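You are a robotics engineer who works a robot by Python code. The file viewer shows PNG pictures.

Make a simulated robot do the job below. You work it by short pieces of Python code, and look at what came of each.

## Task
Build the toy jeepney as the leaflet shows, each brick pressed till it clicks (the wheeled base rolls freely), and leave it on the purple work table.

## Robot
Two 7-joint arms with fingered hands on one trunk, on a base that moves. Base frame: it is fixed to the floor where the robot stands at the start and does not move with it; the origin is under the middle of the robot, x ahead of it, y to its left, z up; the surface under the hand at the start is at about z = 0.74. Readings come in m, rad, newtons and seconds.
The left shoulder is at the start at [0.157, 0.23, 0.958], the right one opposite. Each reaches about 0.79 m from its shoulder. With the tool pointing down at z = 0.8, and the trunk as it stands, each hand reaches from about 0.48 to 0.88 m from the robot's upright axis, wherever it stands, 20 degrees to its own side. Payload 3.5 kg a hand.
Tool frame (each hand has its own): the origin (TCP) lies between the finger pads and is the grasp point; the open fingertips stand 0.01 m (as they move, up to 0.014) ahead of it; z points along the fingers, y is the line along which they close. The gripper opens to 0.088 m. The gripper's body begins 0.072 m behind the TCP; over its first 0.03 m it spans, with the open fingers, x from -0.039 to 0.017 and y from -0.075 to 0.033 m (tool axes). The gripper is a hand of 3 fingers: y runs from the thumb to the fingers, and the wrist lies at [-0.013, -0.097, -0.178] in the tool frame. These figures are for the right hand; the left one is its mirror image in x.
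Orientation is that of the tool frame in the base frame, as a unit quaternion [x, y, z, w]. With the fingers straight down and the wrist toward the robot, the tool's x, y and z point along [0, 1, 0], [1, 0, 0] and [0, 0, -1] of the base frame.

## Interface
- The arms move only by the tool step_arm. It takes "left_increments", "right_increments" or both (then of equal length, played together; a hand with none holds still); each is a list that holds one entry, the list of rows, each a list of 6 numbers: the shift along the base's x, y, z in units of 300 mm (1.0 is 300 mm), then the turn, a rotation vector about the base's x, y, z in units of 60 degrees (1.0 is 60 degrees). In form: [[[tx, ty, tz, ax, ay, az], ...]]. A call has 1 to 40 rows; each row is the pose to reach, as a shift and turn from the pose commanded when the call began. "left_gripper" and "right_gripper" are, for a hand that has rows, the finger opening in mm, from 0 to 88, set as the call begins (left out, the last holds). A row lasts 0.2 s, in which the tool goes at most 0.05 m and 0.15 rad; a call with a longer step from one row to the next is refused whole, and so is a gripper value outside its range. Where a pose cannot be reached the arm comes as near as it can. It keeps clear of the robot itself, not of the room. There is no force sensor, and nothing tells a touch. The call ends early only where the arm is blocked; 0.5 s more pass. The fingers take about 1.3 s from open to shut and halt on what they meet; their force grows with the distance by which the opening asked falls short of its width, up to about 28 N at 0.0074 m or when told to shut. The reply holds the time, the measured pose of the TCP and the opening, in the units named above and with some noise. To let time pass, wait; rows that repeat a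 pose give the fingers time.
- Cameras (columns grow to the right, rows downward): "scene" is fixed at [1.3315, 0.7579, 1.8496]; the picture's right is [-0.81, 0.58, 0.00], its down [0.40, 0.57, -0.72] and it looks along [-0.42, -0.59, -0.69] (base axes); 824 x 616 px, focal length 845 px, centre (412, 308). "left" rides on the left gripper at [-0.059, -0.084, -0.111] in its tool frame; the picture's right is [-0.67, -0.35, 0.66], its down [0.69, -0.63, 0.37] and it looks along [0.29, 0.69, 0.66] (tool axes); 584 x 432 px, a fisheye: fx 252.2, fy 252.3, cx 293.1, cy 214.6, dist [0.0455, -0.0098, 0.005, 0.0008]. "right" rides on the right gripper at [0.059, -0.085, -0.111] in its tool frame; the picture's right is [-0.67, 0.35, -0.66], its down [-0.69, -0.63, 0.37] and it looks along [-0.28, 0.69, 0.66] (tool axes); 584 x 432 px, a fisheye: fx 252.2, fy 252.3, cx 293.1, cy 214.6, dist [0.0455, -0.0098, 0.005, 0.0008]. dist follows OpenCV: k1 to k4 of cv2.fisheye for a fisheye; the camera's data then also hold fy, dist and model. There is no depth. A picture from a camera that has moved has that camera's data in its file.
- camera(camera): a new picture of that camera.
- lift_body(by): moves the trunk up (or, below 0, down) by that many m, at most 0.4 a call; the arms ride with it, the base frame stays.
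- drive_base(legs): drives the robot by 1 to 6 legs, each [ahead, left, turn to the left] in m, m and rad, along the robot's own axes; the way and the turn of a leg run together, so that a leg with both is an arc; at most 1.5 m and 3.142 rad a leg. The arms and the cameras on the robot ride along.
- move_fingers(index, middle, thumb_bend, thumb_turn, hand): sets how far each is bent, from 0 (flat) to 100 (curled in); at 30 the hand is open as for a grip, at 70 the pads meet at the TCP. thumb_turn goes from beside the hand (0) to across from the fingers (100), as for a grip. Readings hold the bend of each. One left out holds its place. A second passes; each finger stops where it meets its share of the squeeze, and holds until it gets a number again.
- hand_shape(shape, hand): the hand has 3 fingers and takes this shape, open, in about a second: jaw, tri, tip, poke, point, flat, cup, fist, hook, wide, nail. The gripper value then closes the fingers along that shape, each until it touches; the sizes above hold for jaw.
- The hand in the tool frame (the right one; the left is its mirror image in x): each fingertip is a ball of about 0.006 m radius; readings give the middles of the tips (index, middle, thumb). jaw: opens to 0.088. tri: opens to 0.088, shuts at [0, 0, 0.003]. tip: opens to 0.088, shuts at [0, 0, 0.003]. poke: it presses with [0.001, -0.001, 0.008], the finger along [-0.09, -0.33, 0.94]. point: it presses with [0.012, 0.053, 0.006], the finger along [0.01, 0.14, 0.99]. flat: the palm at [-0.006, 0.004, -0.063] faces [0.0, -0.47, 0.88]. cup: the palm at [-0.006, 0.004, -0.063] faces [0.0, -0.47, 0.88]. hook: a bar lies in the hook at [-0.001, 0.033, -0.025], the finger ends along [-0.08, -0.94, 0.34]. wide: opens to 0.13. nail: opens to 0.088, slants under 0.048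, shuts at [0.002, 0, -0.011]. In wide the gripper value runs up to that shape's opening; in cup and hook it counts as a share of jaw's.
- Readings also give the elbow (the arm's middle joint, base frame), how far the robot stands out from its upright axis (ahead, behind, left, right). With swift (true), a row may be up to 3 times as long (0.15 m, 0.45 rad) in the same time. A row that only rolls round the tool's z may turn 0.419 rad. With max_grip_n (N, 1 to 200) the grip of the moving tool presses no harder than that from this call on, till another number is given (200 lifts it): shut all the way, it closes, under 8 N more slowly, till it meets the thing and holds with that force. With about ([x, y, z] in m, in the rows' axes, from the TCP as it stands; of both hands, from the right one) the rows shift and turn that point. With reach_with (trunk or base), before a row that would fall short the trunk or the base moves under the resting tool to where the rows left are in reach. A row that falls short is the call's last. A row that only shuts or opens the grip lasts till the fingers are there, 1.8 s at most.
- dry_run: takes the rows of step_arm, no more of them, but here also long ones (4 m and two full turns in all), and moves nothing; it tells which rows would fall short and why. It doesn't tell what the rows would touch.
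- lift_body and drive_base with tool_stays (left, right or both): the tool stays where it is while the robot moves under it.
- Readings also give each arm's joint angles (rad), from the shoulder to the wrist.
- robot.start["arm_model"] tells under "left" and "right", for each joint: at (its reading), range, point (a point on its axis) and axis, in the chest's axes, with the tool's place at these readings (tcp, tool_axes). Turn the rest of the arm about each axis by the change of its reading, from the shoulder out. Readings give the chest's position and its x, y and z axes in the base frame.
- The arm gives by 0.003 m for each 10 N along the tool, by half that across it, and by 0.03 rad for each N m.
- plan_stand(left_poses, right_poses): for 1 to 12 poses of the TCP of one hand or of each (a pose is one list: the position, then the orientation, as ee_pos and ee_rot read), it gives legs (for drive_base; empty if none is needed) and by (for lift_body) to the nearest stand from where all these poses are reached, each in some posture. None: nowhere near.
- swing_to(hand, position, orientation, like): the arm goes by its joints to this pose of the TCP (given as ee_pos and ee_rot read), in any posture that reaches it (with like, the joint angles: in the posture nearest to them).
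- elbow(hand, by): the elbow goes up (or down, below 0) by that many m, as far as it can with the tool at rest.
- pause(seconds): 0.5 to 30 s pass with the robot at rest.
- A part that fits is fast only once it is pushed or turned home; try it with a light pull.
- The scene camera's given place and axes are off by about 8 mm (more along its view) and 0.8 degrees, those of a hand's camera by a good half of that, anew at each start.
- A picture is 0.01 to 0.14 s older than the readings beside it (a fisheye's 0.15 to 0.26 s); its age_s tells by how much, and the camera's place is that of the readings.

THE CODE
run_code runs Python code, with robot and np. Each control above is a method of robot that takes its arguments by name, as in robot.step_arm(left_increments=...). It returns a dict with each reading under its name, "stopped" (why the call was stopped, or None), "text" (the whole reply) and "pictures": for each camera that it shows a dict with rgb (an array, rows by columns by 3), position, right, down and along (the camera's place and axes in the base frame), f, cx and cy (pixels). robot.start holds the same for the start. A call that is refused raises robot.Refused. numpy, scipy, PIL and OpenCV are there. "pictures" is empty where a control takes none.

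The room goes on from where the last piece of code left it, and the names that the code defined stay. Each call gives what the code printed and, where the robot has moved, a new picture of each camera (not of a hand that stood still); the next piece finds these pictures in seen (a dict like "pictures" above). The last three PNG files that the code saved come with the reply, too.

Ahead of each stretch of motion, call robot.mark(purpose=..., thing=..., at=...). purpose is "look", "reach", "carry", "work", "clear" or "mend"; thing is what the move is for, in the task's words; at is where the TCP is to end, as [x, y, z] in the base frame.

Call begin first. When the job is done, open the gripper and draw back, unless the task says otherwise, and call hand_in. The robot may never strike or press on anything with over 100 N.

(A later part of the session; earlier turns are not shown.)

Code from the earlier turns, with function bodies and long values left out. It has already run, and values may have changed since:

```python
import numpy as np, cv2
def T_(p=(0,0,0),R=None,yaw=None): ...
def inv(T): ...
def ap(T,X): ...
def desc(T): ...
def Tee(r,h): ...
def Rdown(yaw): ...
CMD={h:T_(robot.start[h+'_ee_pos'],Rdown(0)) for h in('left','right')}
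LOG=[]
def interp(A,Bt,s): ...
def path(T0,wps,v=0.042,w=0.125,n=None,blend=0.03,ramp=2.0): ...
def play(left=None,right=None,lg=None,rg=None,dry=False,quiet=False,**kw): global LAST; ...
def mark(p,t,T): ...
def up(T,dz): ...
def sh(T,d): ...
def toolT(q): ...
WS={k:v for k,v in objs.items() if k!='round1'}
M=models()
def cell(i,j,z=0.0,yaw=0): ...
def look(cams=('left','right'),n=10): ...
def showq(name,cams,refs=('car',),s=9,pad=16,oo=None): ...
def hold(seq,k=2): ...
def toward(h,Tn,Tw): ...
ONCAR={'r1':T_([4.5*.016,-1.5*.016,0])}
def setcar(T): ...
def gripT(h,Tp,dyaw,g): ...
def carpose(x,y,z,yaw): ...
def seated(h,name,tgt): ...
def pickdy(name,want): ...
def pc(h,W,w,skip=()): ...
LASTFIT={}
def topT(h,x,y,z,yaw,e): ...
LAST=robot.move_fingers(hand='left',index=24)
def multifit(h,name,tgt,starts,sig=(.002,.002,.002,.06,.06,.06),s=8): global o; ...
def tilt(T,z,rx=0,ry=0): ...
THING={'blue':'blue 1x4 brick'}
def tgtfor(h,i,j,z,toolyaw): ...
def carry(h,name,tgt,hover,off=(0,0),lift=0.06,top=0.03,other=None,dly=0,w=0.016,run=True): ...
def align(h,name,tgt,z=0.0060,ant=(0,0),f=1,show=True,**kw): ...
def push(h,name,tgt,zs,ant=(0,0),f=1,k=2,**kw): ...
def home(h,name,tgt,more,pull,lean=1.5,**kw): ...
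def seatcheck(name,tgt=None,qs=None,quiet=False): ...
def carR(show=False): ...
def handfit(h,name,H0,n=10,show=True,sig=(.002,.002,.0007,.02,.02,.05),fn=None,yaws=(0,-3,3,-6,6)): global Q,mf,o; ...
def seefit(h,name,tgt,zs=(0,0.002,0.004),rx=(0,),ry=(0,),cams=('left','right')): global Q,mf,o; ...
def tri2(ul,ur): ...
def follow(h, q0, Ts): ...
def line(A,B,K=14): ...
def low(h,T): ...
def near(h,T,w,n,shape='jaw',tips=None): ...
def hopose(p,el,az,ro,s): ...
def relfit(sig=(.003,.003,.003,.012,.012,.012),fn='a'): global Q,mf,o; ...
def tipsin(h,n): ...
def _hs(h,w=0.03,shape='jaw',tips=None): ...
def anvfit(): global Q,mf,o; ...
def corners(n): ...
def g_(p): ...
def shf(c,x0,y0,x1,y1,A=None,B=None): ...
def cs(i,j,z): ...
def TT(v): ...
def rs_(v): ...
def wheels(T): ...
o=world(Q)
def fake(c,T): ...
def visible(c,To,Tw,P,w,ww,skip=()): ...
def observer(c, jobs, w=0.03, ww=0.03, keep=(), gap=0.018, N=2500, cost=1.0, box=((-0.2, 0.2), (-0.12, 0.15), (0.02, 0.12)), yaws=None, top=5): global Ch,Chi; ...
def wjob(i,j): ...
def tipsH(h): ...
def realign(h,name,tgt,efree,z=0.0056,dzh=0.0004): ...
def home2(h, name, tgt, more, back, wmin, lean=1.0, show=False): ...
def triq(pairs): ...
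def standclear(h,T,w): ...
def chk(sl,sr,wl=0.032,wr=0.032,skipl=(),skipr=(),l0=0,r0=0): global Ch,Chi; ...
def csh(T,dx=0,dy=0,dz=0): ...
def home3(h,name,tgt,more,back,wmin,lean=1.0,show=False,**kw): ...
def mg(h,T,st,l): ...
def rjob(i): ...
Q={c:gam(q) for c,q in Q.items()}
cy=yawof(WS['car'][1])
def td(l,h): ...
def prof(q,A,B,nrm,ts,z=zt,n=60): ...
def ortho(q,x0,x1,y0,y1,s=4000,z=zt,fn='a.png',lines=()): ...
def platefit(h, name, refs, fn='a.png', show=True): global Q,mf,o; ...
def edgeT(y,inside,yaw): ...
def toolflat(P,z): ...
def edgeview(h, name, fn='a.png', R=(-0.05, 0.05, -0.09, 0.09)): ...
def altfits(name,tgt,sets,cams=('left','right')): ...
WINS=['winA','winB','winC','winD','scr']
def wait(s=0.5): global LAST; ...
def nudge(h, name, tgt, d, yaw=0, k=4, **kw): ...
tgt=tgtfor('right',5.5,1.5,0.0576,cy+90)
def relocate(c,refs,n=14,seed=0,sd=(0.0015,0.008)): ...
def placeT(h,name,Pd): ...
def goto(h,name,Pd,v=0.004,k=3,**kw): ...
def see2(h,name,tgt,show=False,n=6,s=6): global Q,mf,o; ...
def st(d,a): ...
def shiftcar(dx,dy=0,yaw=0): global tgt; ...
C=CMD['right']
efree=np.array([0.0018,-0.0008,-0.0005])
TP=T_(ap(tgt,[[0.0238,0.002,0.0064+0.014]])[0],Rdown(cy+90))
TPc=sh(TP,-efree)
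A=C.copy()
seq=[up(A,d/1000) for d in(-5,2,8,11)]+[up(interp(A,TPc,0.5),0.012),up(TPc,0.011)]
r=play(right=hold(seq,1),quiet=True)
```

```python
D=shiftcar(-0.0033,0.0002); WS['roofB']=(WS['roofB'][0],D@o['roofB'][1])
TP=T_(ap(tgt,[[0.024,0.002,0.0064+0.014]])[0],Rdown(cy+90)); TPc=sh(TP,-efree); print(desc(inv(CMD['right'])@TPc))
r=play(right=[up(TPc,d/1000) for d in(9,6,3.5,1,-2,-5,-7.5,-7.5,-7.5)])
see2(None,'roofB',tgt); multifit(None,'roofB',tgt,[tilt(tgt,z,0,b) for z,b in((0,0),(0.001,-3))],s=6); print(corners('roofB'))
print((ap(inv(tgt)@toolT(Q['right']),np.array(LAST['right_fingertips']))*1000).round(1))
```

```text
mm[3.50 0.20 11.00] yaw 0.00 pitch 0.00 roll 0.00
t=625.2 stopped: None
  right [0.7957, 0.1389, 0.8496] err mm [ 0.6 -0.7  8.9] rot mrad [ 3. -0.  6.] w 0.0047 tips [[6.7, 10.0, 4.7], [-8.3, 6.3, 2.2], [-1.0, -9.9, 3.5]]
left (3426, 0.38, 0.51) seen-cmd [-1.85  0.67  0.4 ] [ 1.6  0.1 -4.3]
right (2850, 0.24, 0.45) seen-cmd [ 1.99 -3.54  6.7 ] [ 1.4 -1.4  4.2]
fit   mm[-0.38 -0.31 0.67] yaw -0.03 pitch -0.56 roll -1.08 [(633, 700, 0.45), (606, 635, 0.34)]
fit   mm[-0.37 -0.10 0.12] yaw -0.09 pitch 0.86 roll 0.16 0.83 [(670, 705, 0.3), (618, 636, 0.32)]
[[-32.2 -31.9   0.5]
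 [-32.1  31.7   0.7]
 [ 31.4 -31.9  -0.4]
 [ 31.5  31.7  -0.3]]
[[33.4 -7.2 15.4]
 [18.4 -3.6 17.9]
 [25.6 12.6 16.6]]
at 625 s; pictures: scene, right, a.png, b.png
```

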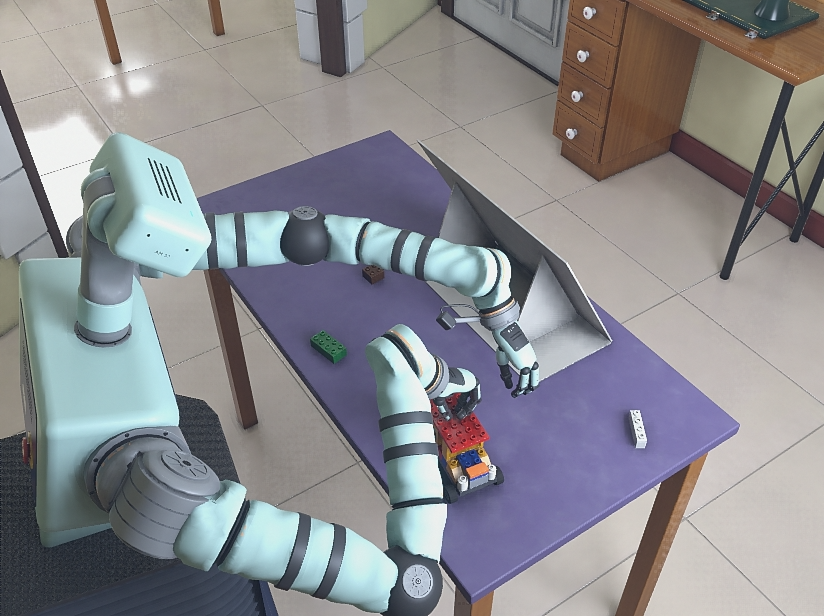

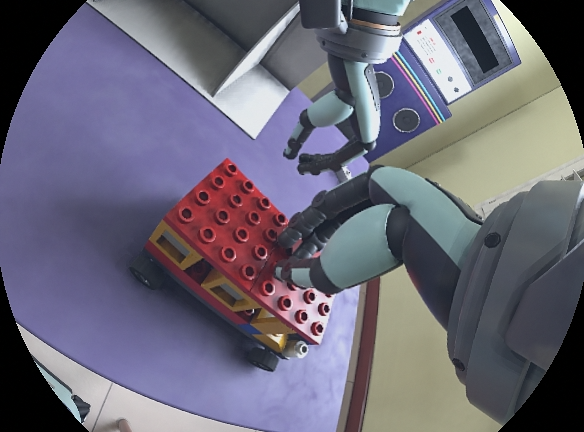

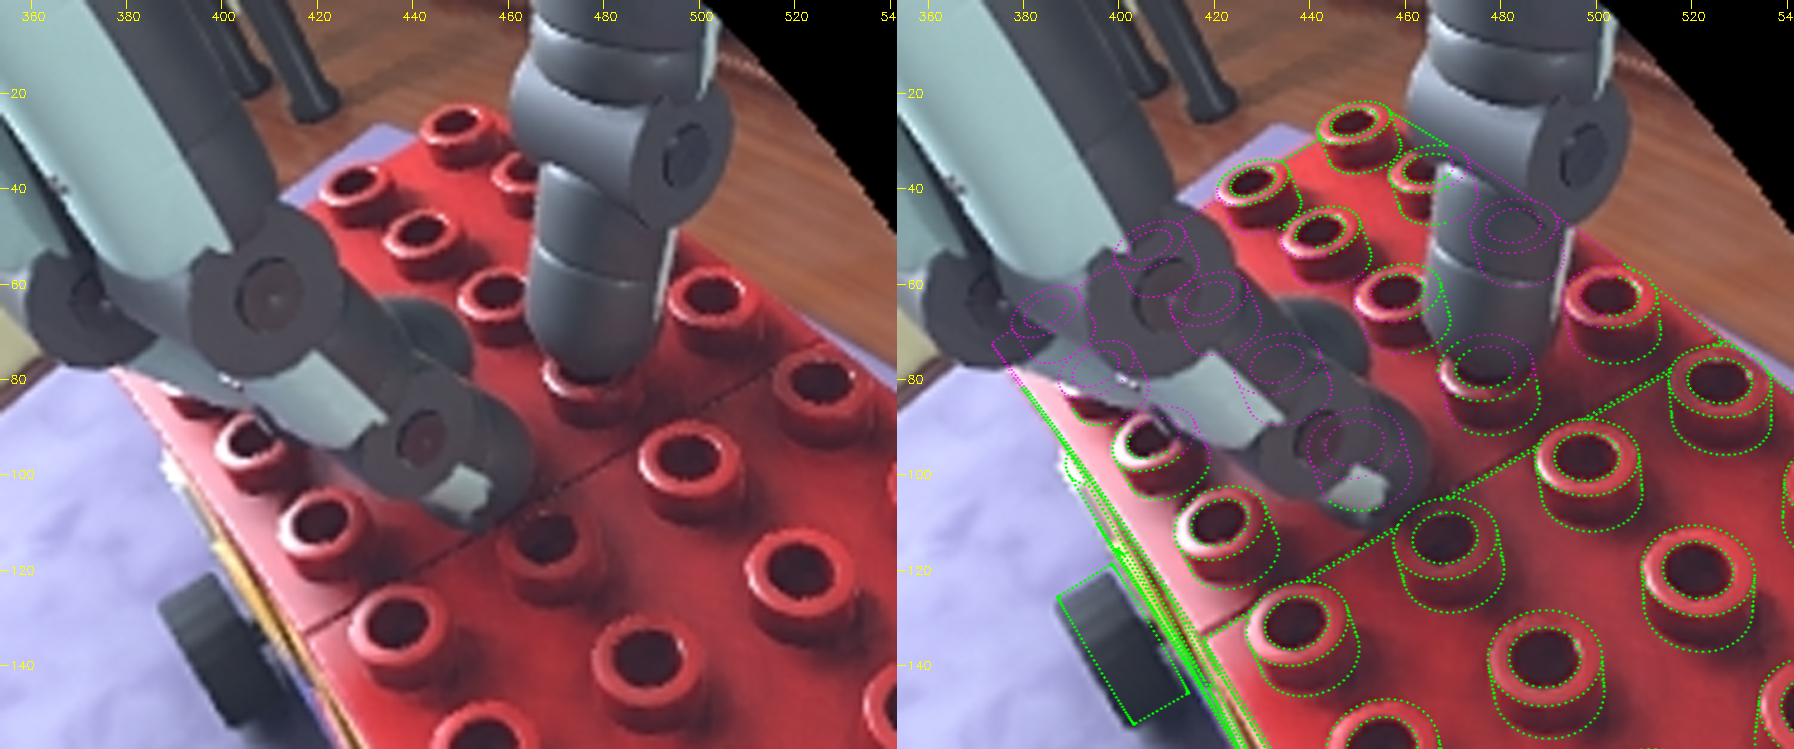

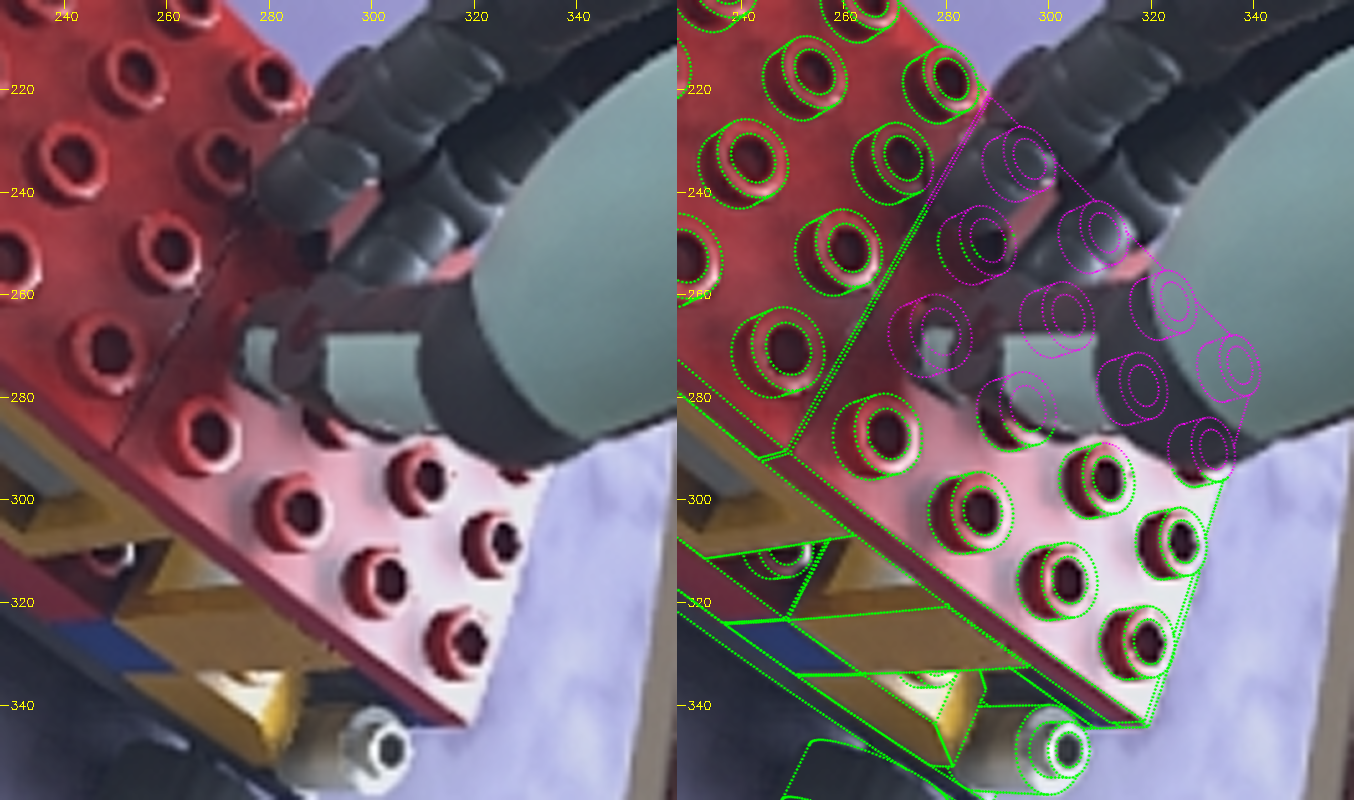

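```python
mark('clear',THING['roofB'],up(TPc,0.014))
r=play(right=[up(TPc,d/1000) for d in(-2,4,10,14,14,14)],quiet=True)
WS['roofB']=(WS['roofB'][0],tgt.copy()); see2(None,'roofB',tgt); multifit(None,'roofB',tgt,[tilt(tgt,z,0,b) for z,b in((0,0),(0.0005,1))],s=6); print(corners('roofB'))
WS['roofB']=(WS['roofB'][0],tgt.copy()); seatcheck('roofB',tgt); seatcheck('roofA'); altfits('roofB',tgt,[['roofA']+WINS])
```

```text
left (3351, 0.31, 0.51) seen-cmd [-3.02  3.5  -0.36] [-0.1 -3.4 -7.3]
right (2734, 0.23, 0.45) seen-cmd [ 1.66 -0.63  0.1 ] [ 2.1 -2.5  3.7]
fit   mm[-0.06 -0.03 0.35] yaw -0.09 pitch 0.80 roll -0.04 [(970, 1007, 0.32), (827, 847, 0.27)]
fit   mm[-0.06 -0.03 0.35] yaw -0.09 pitch 0.81 roll -0.04 0.84 [(971, 1007, 0.32), (827, 846, 0.27)]
[[-31.9 -31.8   0.8]
 [-31.8  31.8   0.8]
 [ 31.7 -31.9  -0.1]
 [ 31.8  31.7  -0.1]]
roofB gap mm (rear-near, rear-far, front-near, front-far) [-0.12 -0.01  0.74  0.84] [(974, 1009, 0.31), (830, 847, 0.28)] sd 0.06
roofA gap mm (rear-near, rear-far, front-near, front-far) [-0.15 -0.09  0.02  0.08] [(1699, 1735, 0.3), (1352, 1408, 0.25)] sd 0.04
6 [0, 1] mm[-0.05 -0.09 0.33] yaw -0.02 pitch 0.78 roll -0.02 [(970, 1008, 0.31), (830, 846, 0.28)]
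6 [0] mm[0.18 -0.14 0.45] yaw -0.04 pitch 0.63 roll -0.13 [(989, 1028, 0.31)]
6 [1] mm[-0.09 -0.00 0.39] yaw -0.10 pitch 0.92 roll 0.17 [(829, 846, 0.27)]
at 627 s; pictures: scene, right, a.png, b.png
```

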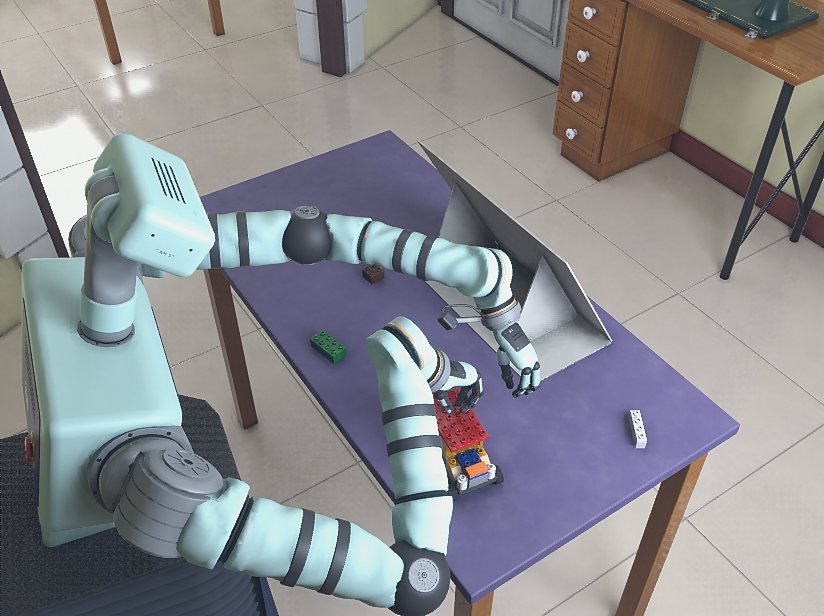

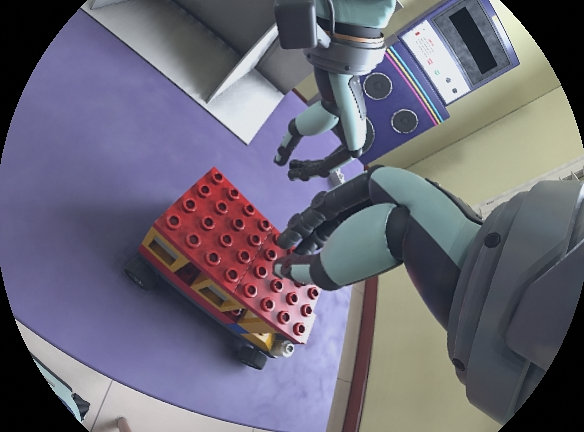

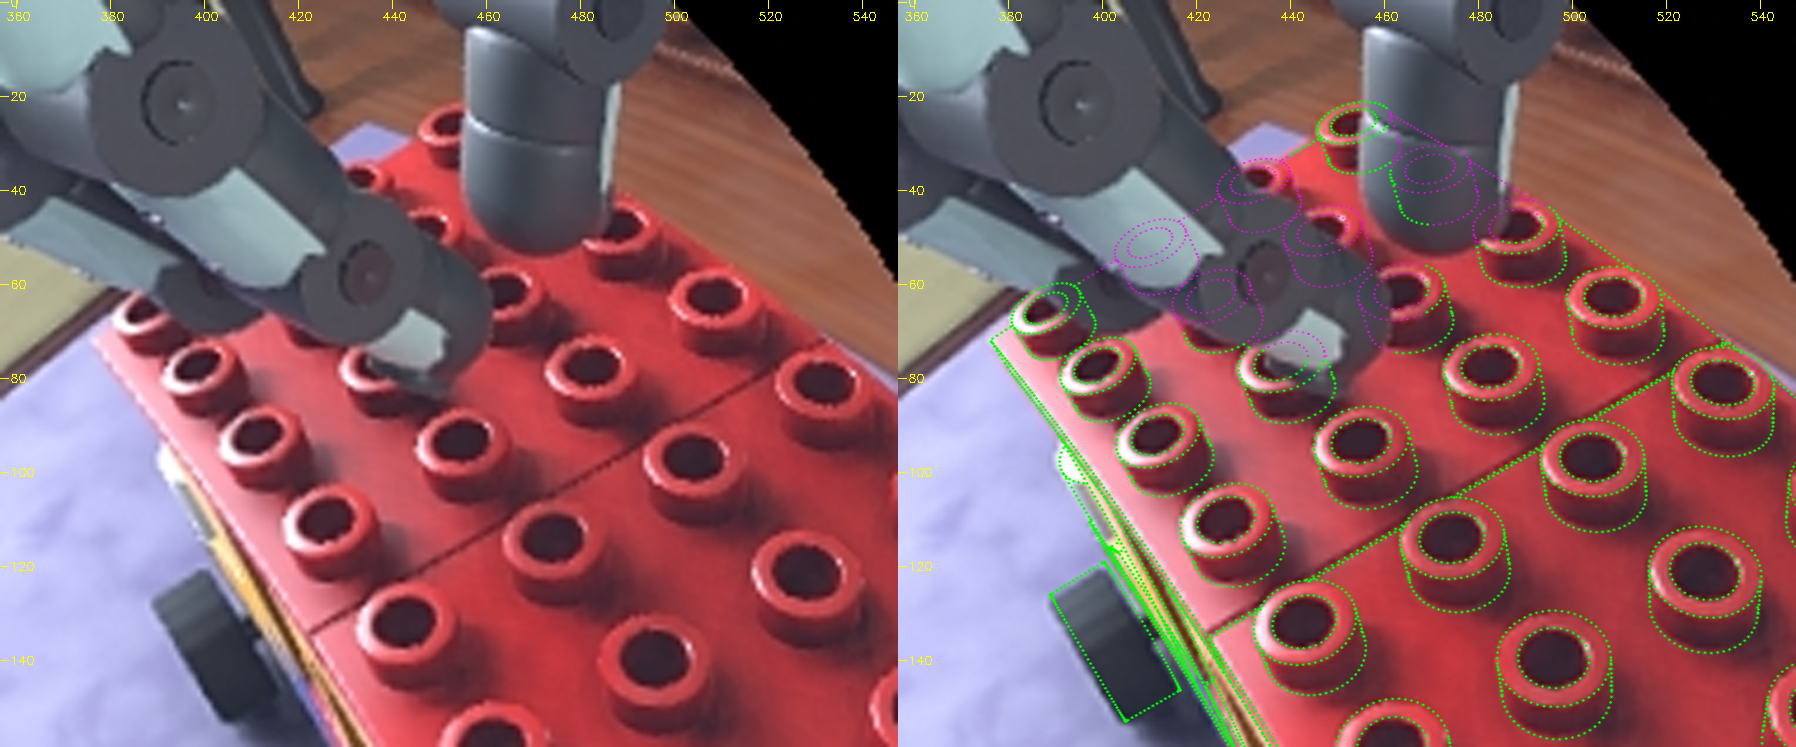

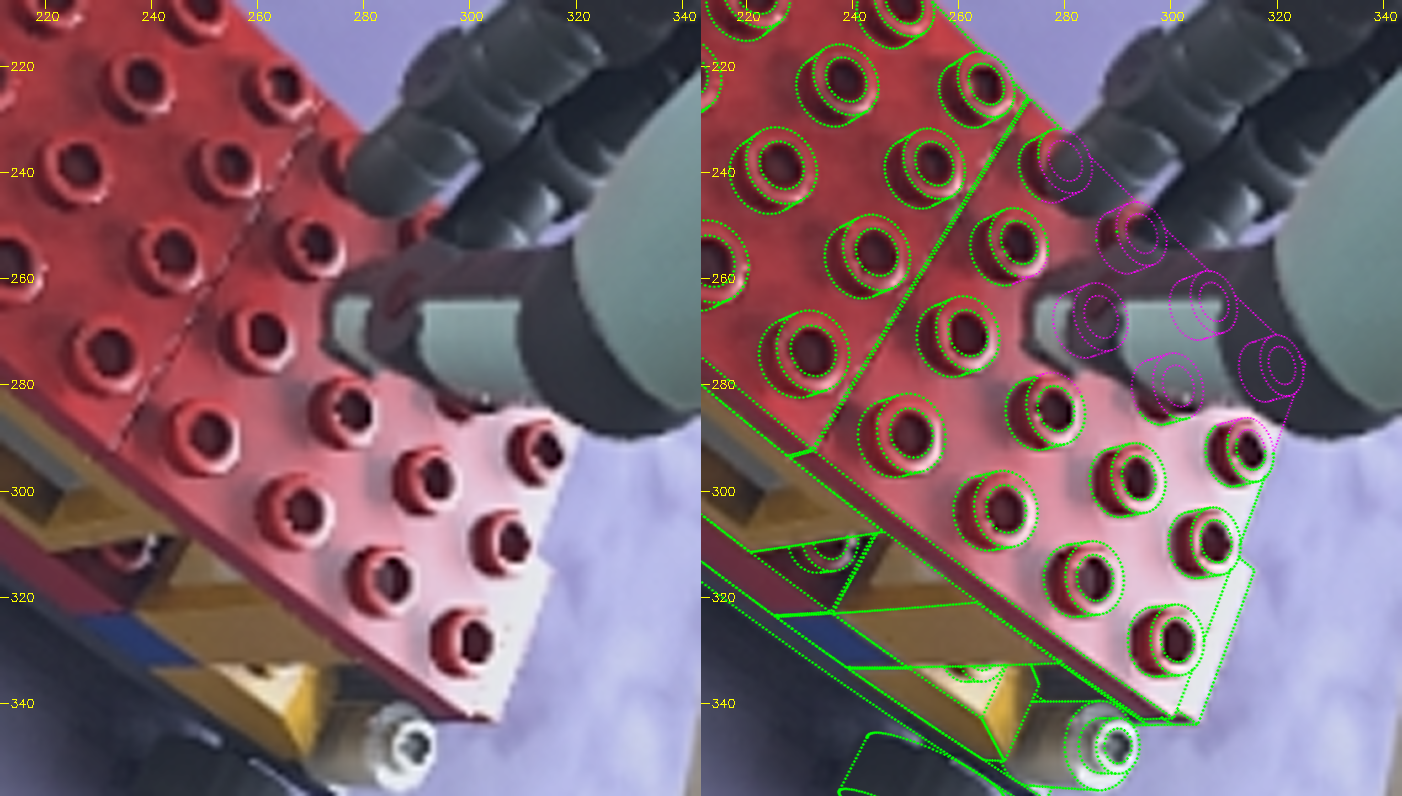

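```python
import inspect
print(desc(CMD['right']), desc(CMD['left']))
print(desc(tgt))
```

```text
mm[795.06 139.59 862.16] yaw -101.78 pitch 0.00 roll -180.00 mm[672.13 137.32 819.66] yaw -172.00 pitch 0.00 roll 180.00
mm[799.80 162.70 827.26] yaw -101.78 pitch 0.00 roll 0.00
at 627 s; pictures: none, as the robot has not moved
```

```python
see2(None,'roofB',tgt,show=True)
seatcheck('roofB',tgt)
print(LOG[-1][2].keys())
print(cy, desc(WS['car'][1]))
```

```text
left (3359, 0.31, 0.51) seen-cmd [-3.01  3.53 -0.4 ] [-0.1 -3.8 -7.6]
right (2731, 0.23, 0.45) seen-cmd [ 1.66 -0.63  0.1 ] [ 2.2 -2.4  3.6]
fit   mm[-0.06 -0.02 0.36] yaw -0.09 pitch 0.79 roll -0.04 [(965, 1007, 0.3), (830, 847, 0.27)]
roofB gap mm (rear-near, rear-far, front-near, front-far) [-0.1  -0.    0.75  0.85] [(988, 1029, 0.3), (831, 847, 0.27)] sd 0.06
dict_keys(['stopped', 'text', 'clock', 'left_ee_pos', 'left_ee_rot', 'left_grip_width', 'left_shape', 'left_bend', 'left_fingertips', 'left_joint angles', 'left_elbow', 'right_ee_pos', 'right_ee_rot', 'right_grip_width', 'right_shape', 'right_bend', 'right_fingertips', 'right_joint angles', 'right_elbow', "right joints allow a turn about the tool's z of", 'trunk travel left (down, up)', 'robot x, y, heading', 'stands out', 'chest position', 'chest axes'])
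78.22142655394772 mm[796.53 147.03 769.66] yaw 78.22 pitch 0.00 roll 0.00
at 627 s; pictures: a.png, b.png
```

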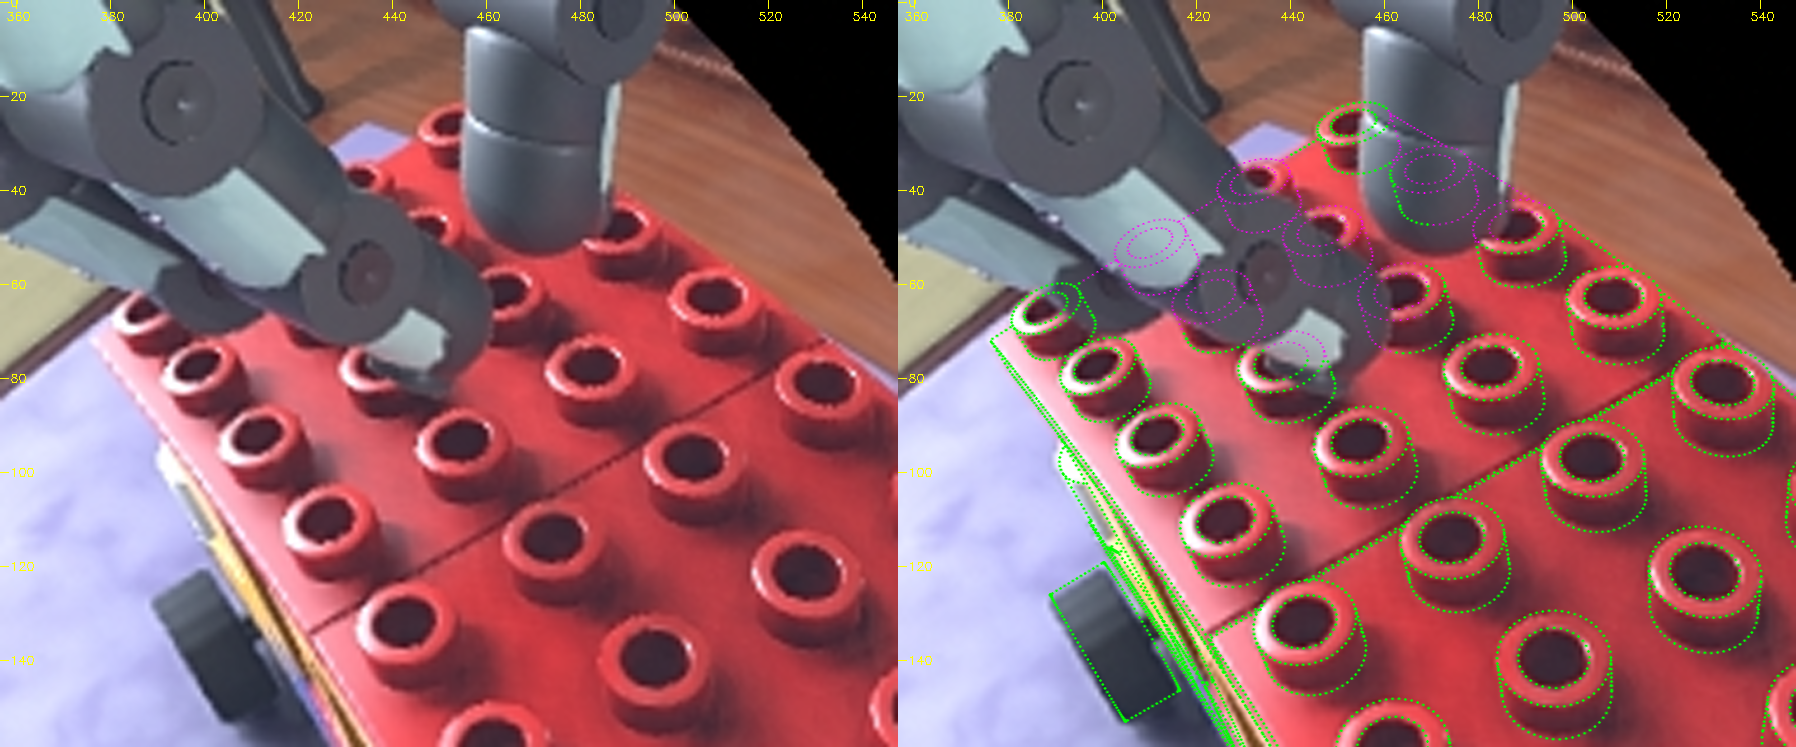

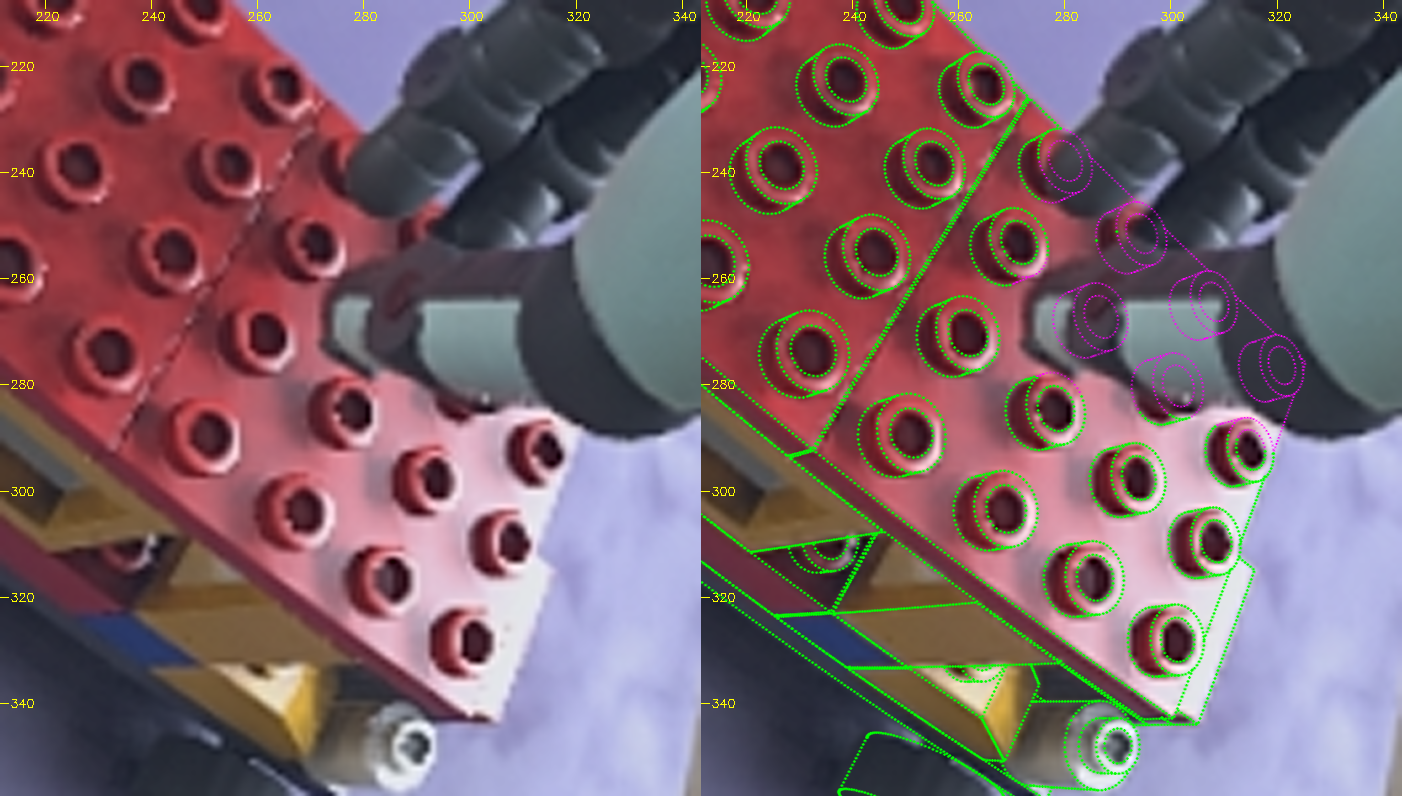

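```python
efree=np.array([0.0017,-0.0007,-0.0002])
TP=T_(ap(tgt,[[-0.008,0.002,0.0204]])[0],Rdown(cy+90)); TPc=sh(TP,-efree)
print(desc(inv(tgt)@CMD['right']),desc(inv(tgt)@TPc))
sr=path(CMD['right'],[up(TPc,0.012),up(TPc,0.001)],0.012,0.1,None,0.006,1.0)+[up(TPc,-z) for z in (0.002,0.005,0.008,0.010,0.0115,0.0115,0.0115)]
chk([CMD['left']],sr,0.005,0.005,skipr=('roofB','roofA'))
mark('work','press the second roof plate home over the windscreen',TP)
r=play(right=sr)
print('tcp rel',desc(inv(tgt)@Tee(r,'right')))
Q,mf=look(('left','right'),4)
showq('roofB',('left','right'),['car']+list(ONCAR),s=5)
```

```text
mm[23.58 0.07 34.90] yaw -0.00 pitch 0.00 roll 180.00 mm[-8.34 0.19 20.60] yaw -0.00 pitch 0.00 roll 180.00
rows 12 hand gap 58 at 0
left obj ((67, 'leaflet'), 0) stand 66 ik err [0.] margin 0.68 [ 1.8  0.3 -1.2  0.7  2.  -1.1 -0.2] elbow z 1.01
right obj ((-4, 'scr'), 9) stand 221 ik err [0.] margin 0.41 [ 1.1  0.8 -0.6  2.1  1.4 -2.2  1.7] elbow z 0.89
t=629.2 stopped: None
  right [0.8027, 0.1706, 0.85] err mm [ 1.  -0.2 13.6] rot mrad [-1.  4.  6.] w 0.004 tips [[7.0, 8.0, 3.4], [-7.5, 8.8, 3.0], [-0.3, -8.3, 3.0]]
tcp rel mm[-8.33 1.23 22.74] yaw 0.33 pitch -0.10 roll 179.77
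at 629 s; pictures: scene, right, a.png, b.png
```

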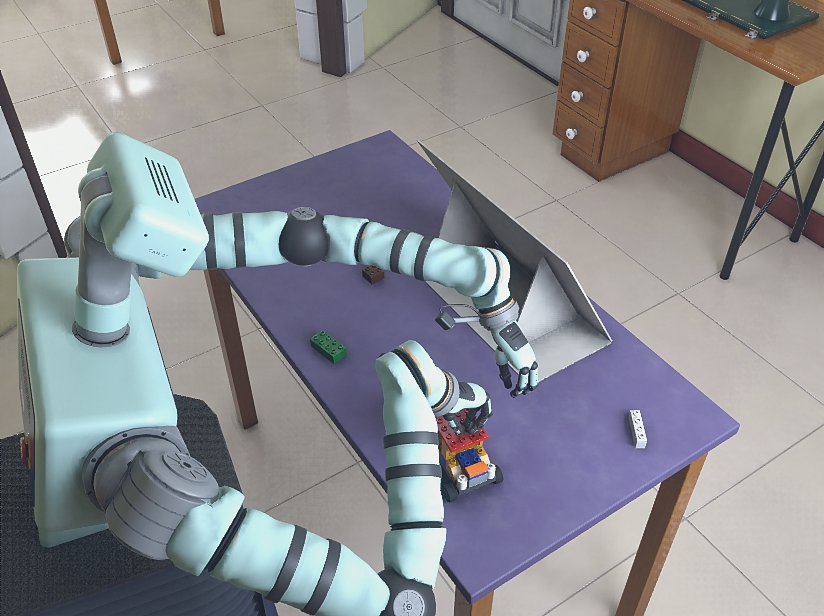

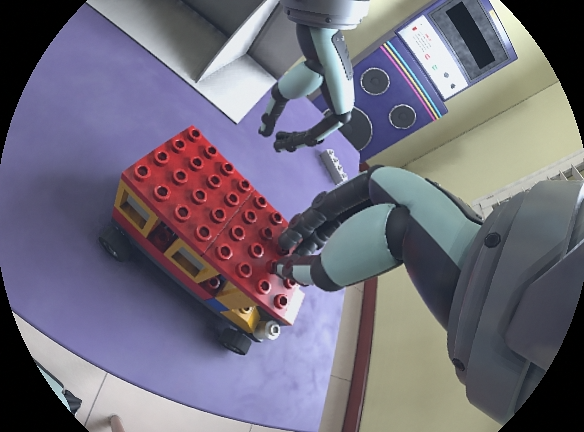

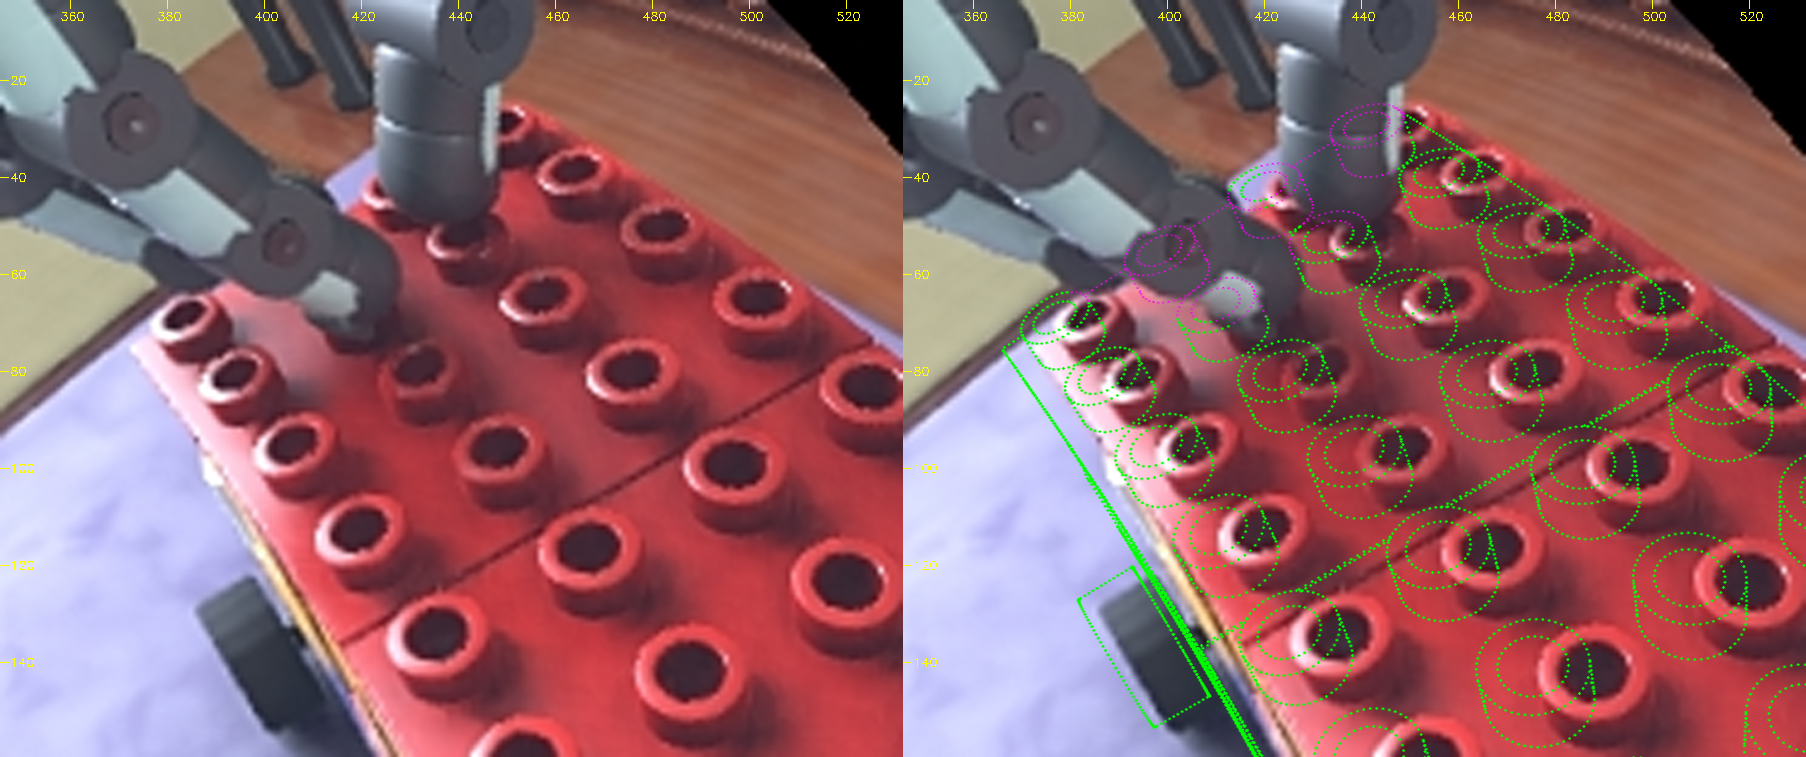

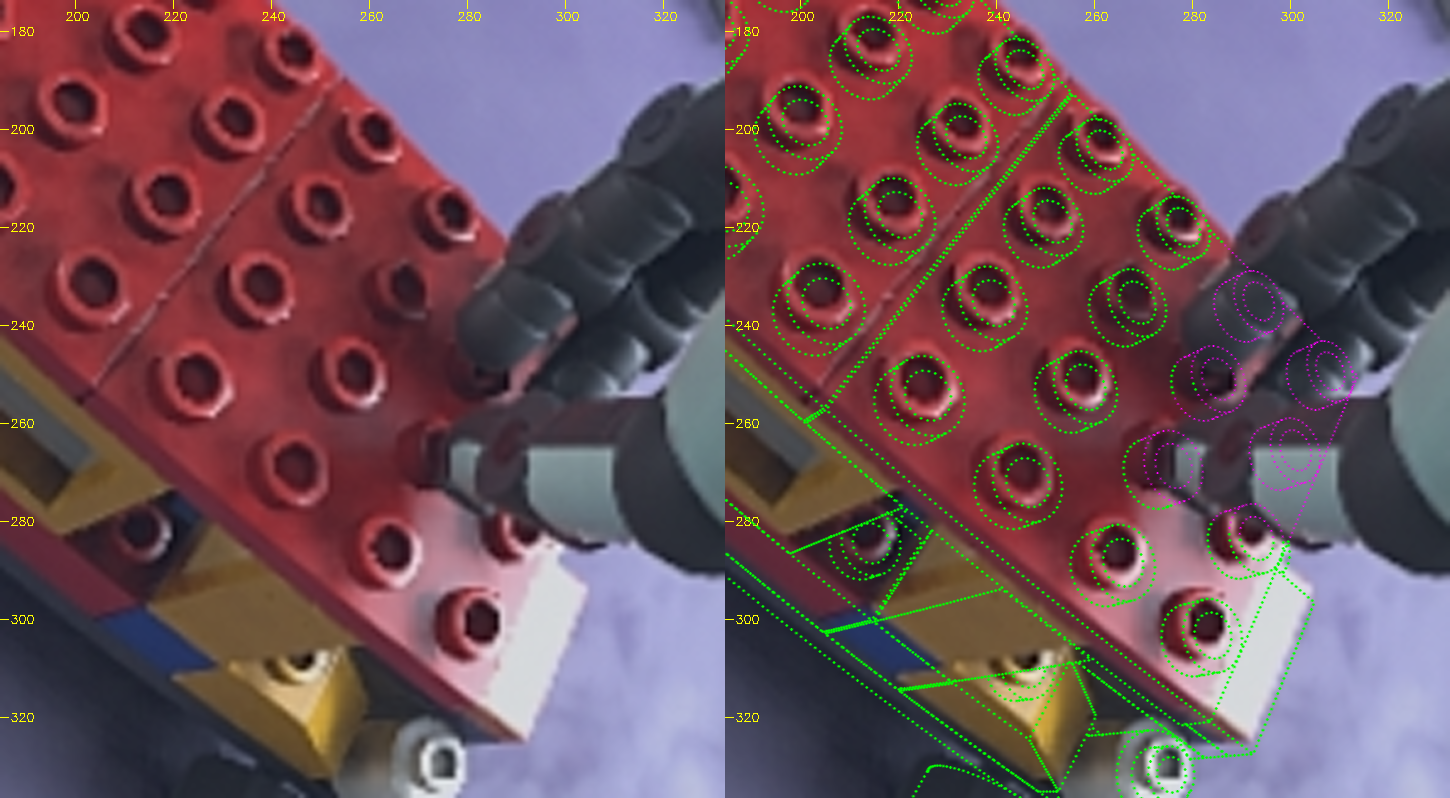

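```python
see2(None,'roofB',tgt,show=True)
seatcheck('roofB',tgt)
```

```text
left (3479, 0.36, 0.53) seen-cmd [-0.21  1.71  0.3 ] [ 1.4 -1.1 -7.6]
right (3025, 0.24, 0.46) seen-cmd [ 2.82 -1.4  12.88] [-0.4  3.8  2.6]
fit   mm[-0.04 0.04 -0.08] yaw -0.08 pitch 0.12 roll 0.02 [(1212, 1242, 0.35), (995, 1020, 0.28)]
roofB gap mm (rear-near, rear-far, front-near, front-far) [-0.14 -0.09 -0.04 -0.  ] [(1208, 1241, 0.35), (993, 1020, 0.28)] sd 0.05
at 629 s; pictures: a.png, b.png
```

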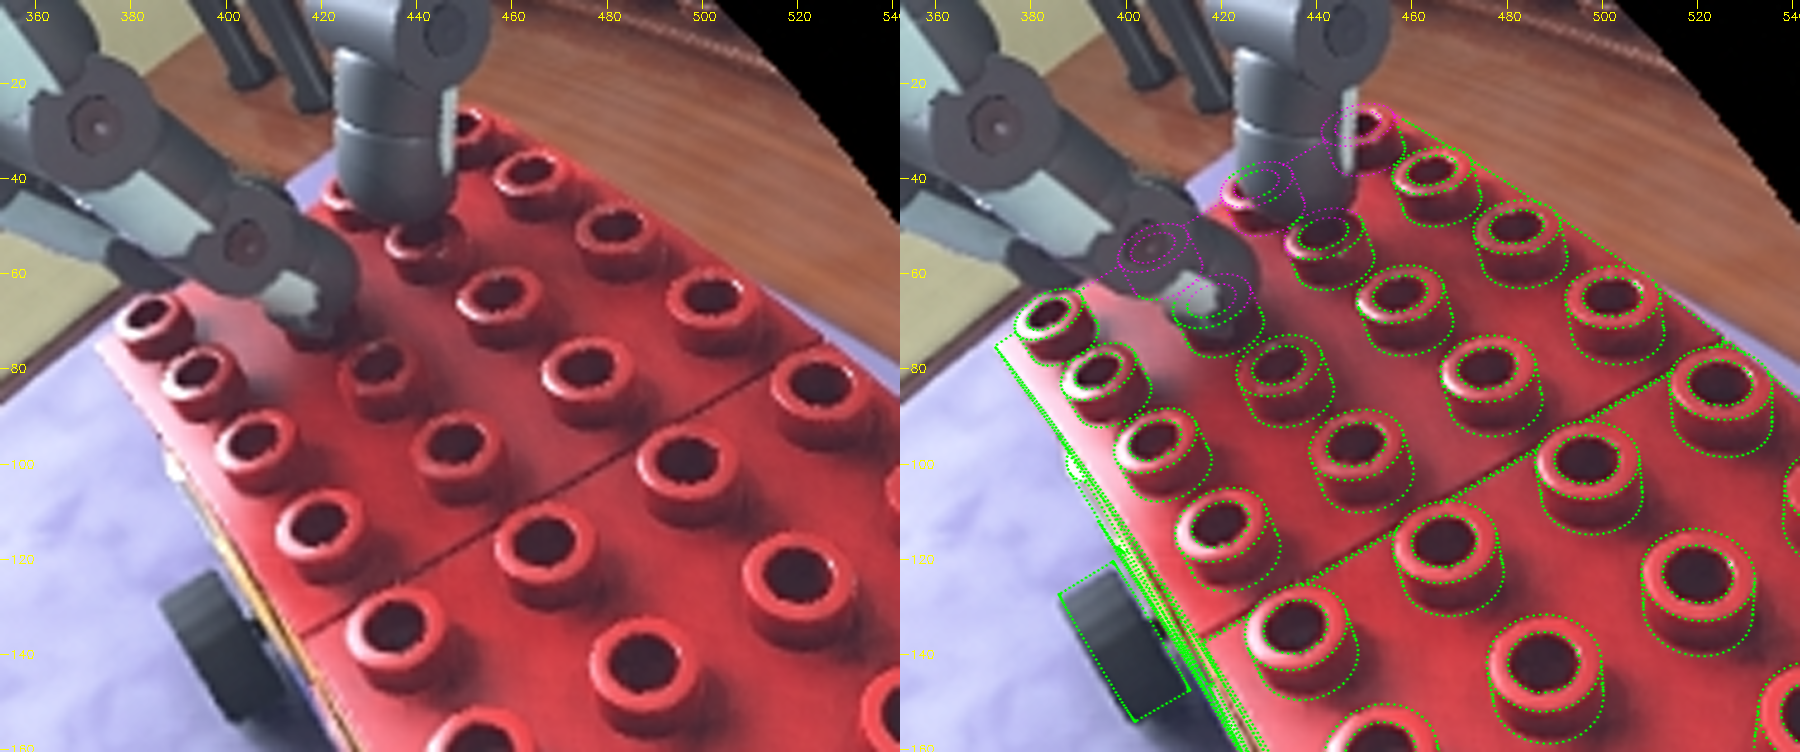

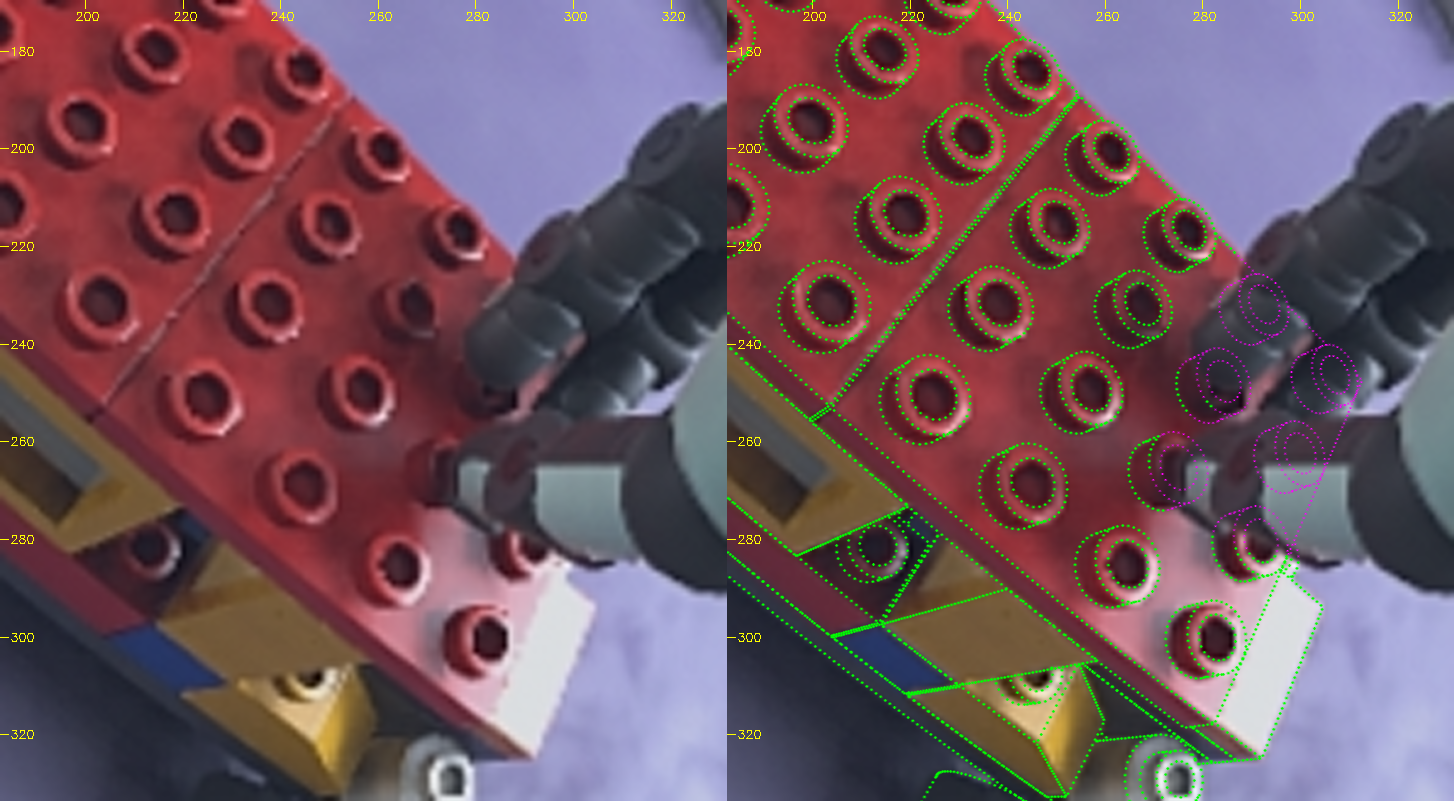

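```python
seated('right','roofB',tgt)
print(LAST['robot x, y, heading'], LAST['stands out'])
for n in ('white','green','brown'): print(n,WS[n][0],desc(WS[n][1]),M[WS[n][0]]['dim'])
```

```text
[1.299, -0.0969, 2.915] [0.698, 0.262, 0.303, 0.473]
white b14 mm[520.22 283.50 738.52] yaw -126.32 pitch 0.00 roll 0.00 (0.0636, 0.015600000000000001, 0.0192)
green b24 mm[832.44 -177.69 738.52] yaw -81.08 pitch 0.00 roll 0.00 (0.0636, 0.0316, 0.0192)
brown b22 mm[654.46 -295.44 738.52] yaw -88.70 pitch 0.00 roll 0.00 (0.0316, 0.0316, 0.0192)
at 629 s; pictures: none, as the robot has not moved
```

```python
dW=pickdy('white',144); TgW=gripT('right',WS['white'][1],dW,[0,0,0.0173])
dG=pickdy('green',189); TgG=gripT('left',WS['green'][1],dG,[0,0,0.0173])
dB=pickdy('brown',182); TgB=gripT('left',WS['brown'][1],dB,[0,0,0.0173])
print(dW,dG,dB)
PW=T_(ap(cell(6,1.5,0.064),[[0,0,0.0173]])[0],Rdown(cy+180))
PW0=T_(PW[:3,3],Rdown(cy))
PG=T_(ap(cell(2.5,1.5,0.064),[[0,0,0.0173]])[0],Rdown(cy+90))
PB=up(PG,0.0192)
OR=carpose(-0.034,0.112,0.06,246); OL=carpose(-0.03,0.12,0.06,98)
for st in[(1.299,-0.097,167),(1.25,-0.1,167),(1.23,-0.1,167),(1.21,-0.102,166.8)]:
    print(st)
    for nm,h,T in(('gW','right',TgW),('gW up','right',up(TgW,0.1)),('pW','right',PW),('pW0','right',PW0),('gG','left',TgG),('pG','left',PG),('gB','left',TgB),('pB','left',PB),('obsR','right',OR),('obsL','left',OL)):
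        print('  ',nm,mg(h,T,st,0.07))
```

```text
270 270 270
(1.299, -0.097, 167)
   gW -  none
   gW up -  none
   pW -  0.65 [ 1.1  0.7 -0.3  1.6  2.2 -2.1 -0.0] z0.89
   pW0 -  0.38 [ 2.0  0.8 -1.7  1.6  2.5 -2.4 -2.6] z1.10
   gG -  0.08 [ 0.9  1.0 -0.9  2.4  1.4 -2.5  2.7] z0.89
   pG -  0.77 [ 2.1  0.4 -1.6  1.6  1.6 -1.6  2.2] z1.11
   gB -  0.65 [ 0.7  1.0 -0.3  1.9  1.1 -1.7  1.4] z0.88
   pB -  0.79 [ 2.1  0.4 -1.6  1.6  1.7 -1.6  2.2] z1.12
   obsR -  0.95 [ 1.4  0.5 -0.5  1.1  1.9 -1.8 -0.3] z0.93
   obsL -  0.68 [ 1.8  0.3 -1.2  0.7  2.0 -1.2 -0.2] z1.01
(1.25, -0.1, 167)
   gW -  none
   gW up -  0.47 [ 1.9  0.5 -1.6  0.5  1.7 -1.2  1.2] z1.05
   pW -  0.61 [ 1.0  0.9 -0.3  1.9  2.3 -1.9 -0.0] z0.90
   pW0 -  0.32 [ 2.0  0.9 -1.6  1.9  2.5 -2.4 -2.4] z1.11
   gG -  none
   pG -  0.60 [ 2.1  0.4 -1.6  1.7  1.7 -1.7  2.4] z1.12
   gB -  0.45 [ 0.6  1.1 -0.3  2.1  1.1 -1.7  1.5] z0.88
   pB -  0.62 [ 2.2  0.4 -1.6  1.7  1.7 -1.6  2.4] z1.14
   obsR -  0.95 [ 1.2  0.6 -0.4  1.4  1.9 -1.9 -0.1] z0.90
   obsL -  0.82 [ 1.8  0.4 -1.4  1.1  2.0 -1.0  0.0] z1.03
(1.23, -0.1, 167)
   gW -  0.65 [ 1.7  0.6 -1.6  0.7  1.5 -1.1  1.4] z1.00
   gW up -  0.77 [ 1.9  0.7 -1.6  0.8  1.6 -1.2  1.4] z1.06
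   pW -  0.58 [ 0.9  0.9 -0.3  1.9  2.3 -1.9 -0.0] z0.89
   pW0 -  0.40 [ 2.2  0.9 -1.9  1.9  2.5 -2.1 -2.6] z1.16
   gG -  none
   pG -  0.57 [ 2.4  0.3 -1.8  1.7  1.7 -1.4  2.4] z1.17
   gB -  0.37 [ 0.5  1.1 -0.3  2.1  1.1 -1.8  1.6] z0.88
   pB -  0.56 [ 2.3  0.4 -1.7  1.7  1.8 -1.6  2.4] z1.15
   obsR -  0.93 [ 1.2  0.6 -0.4  1.5  1.9 -1.9 -0.0] z0.89
   obsL -  0.85 [ 1.8  0.5 -1.4  1.2  1.9 -1.0  0.1] z1.03
(1.21, -0.102, 166.8)
   gW -  0.86 [ 1.7  0.7 -1.6  0.9  1.4 -1.1  1.5] z1.01
   gW up -  0.95 [ 1.8  0.8 -1.5  1.0  1.5 -1.3  1.5] z1.06
   pW -  0.51 [ 0.9  0.8 -0.1  2.0  2.3 -2.2  0.2] z0.86
   pW0 -  0.38 [ 2.1  0.9 -1.8  2.0  2.5 -2.2 -2.5] z1.15
   gG -  none
   pG -  0.49 [ 2.3  0.3 -1.8  1.8  1.7 -1.5  2.5] z1.17
   gB -  0.29 [ 0.5  1.1 -0.2  2.2  1.1 -1.8  1.6] z0.87
   pB -  0.53 [ 2.4  0.3 -1.8  1.8  1.8 -1.5  2.5] z1.18
   obsR -  0.91 [ 1.1  0.6 -0.3  1.6  1.9 -1.9  0.0] z0.88
   obsL -  0.87 [ 1.8  0.5 -1.3  1.3  1.8 -1.0  0.3] z1.03
at 629 s; pictures: none, as the robot has not moved
```

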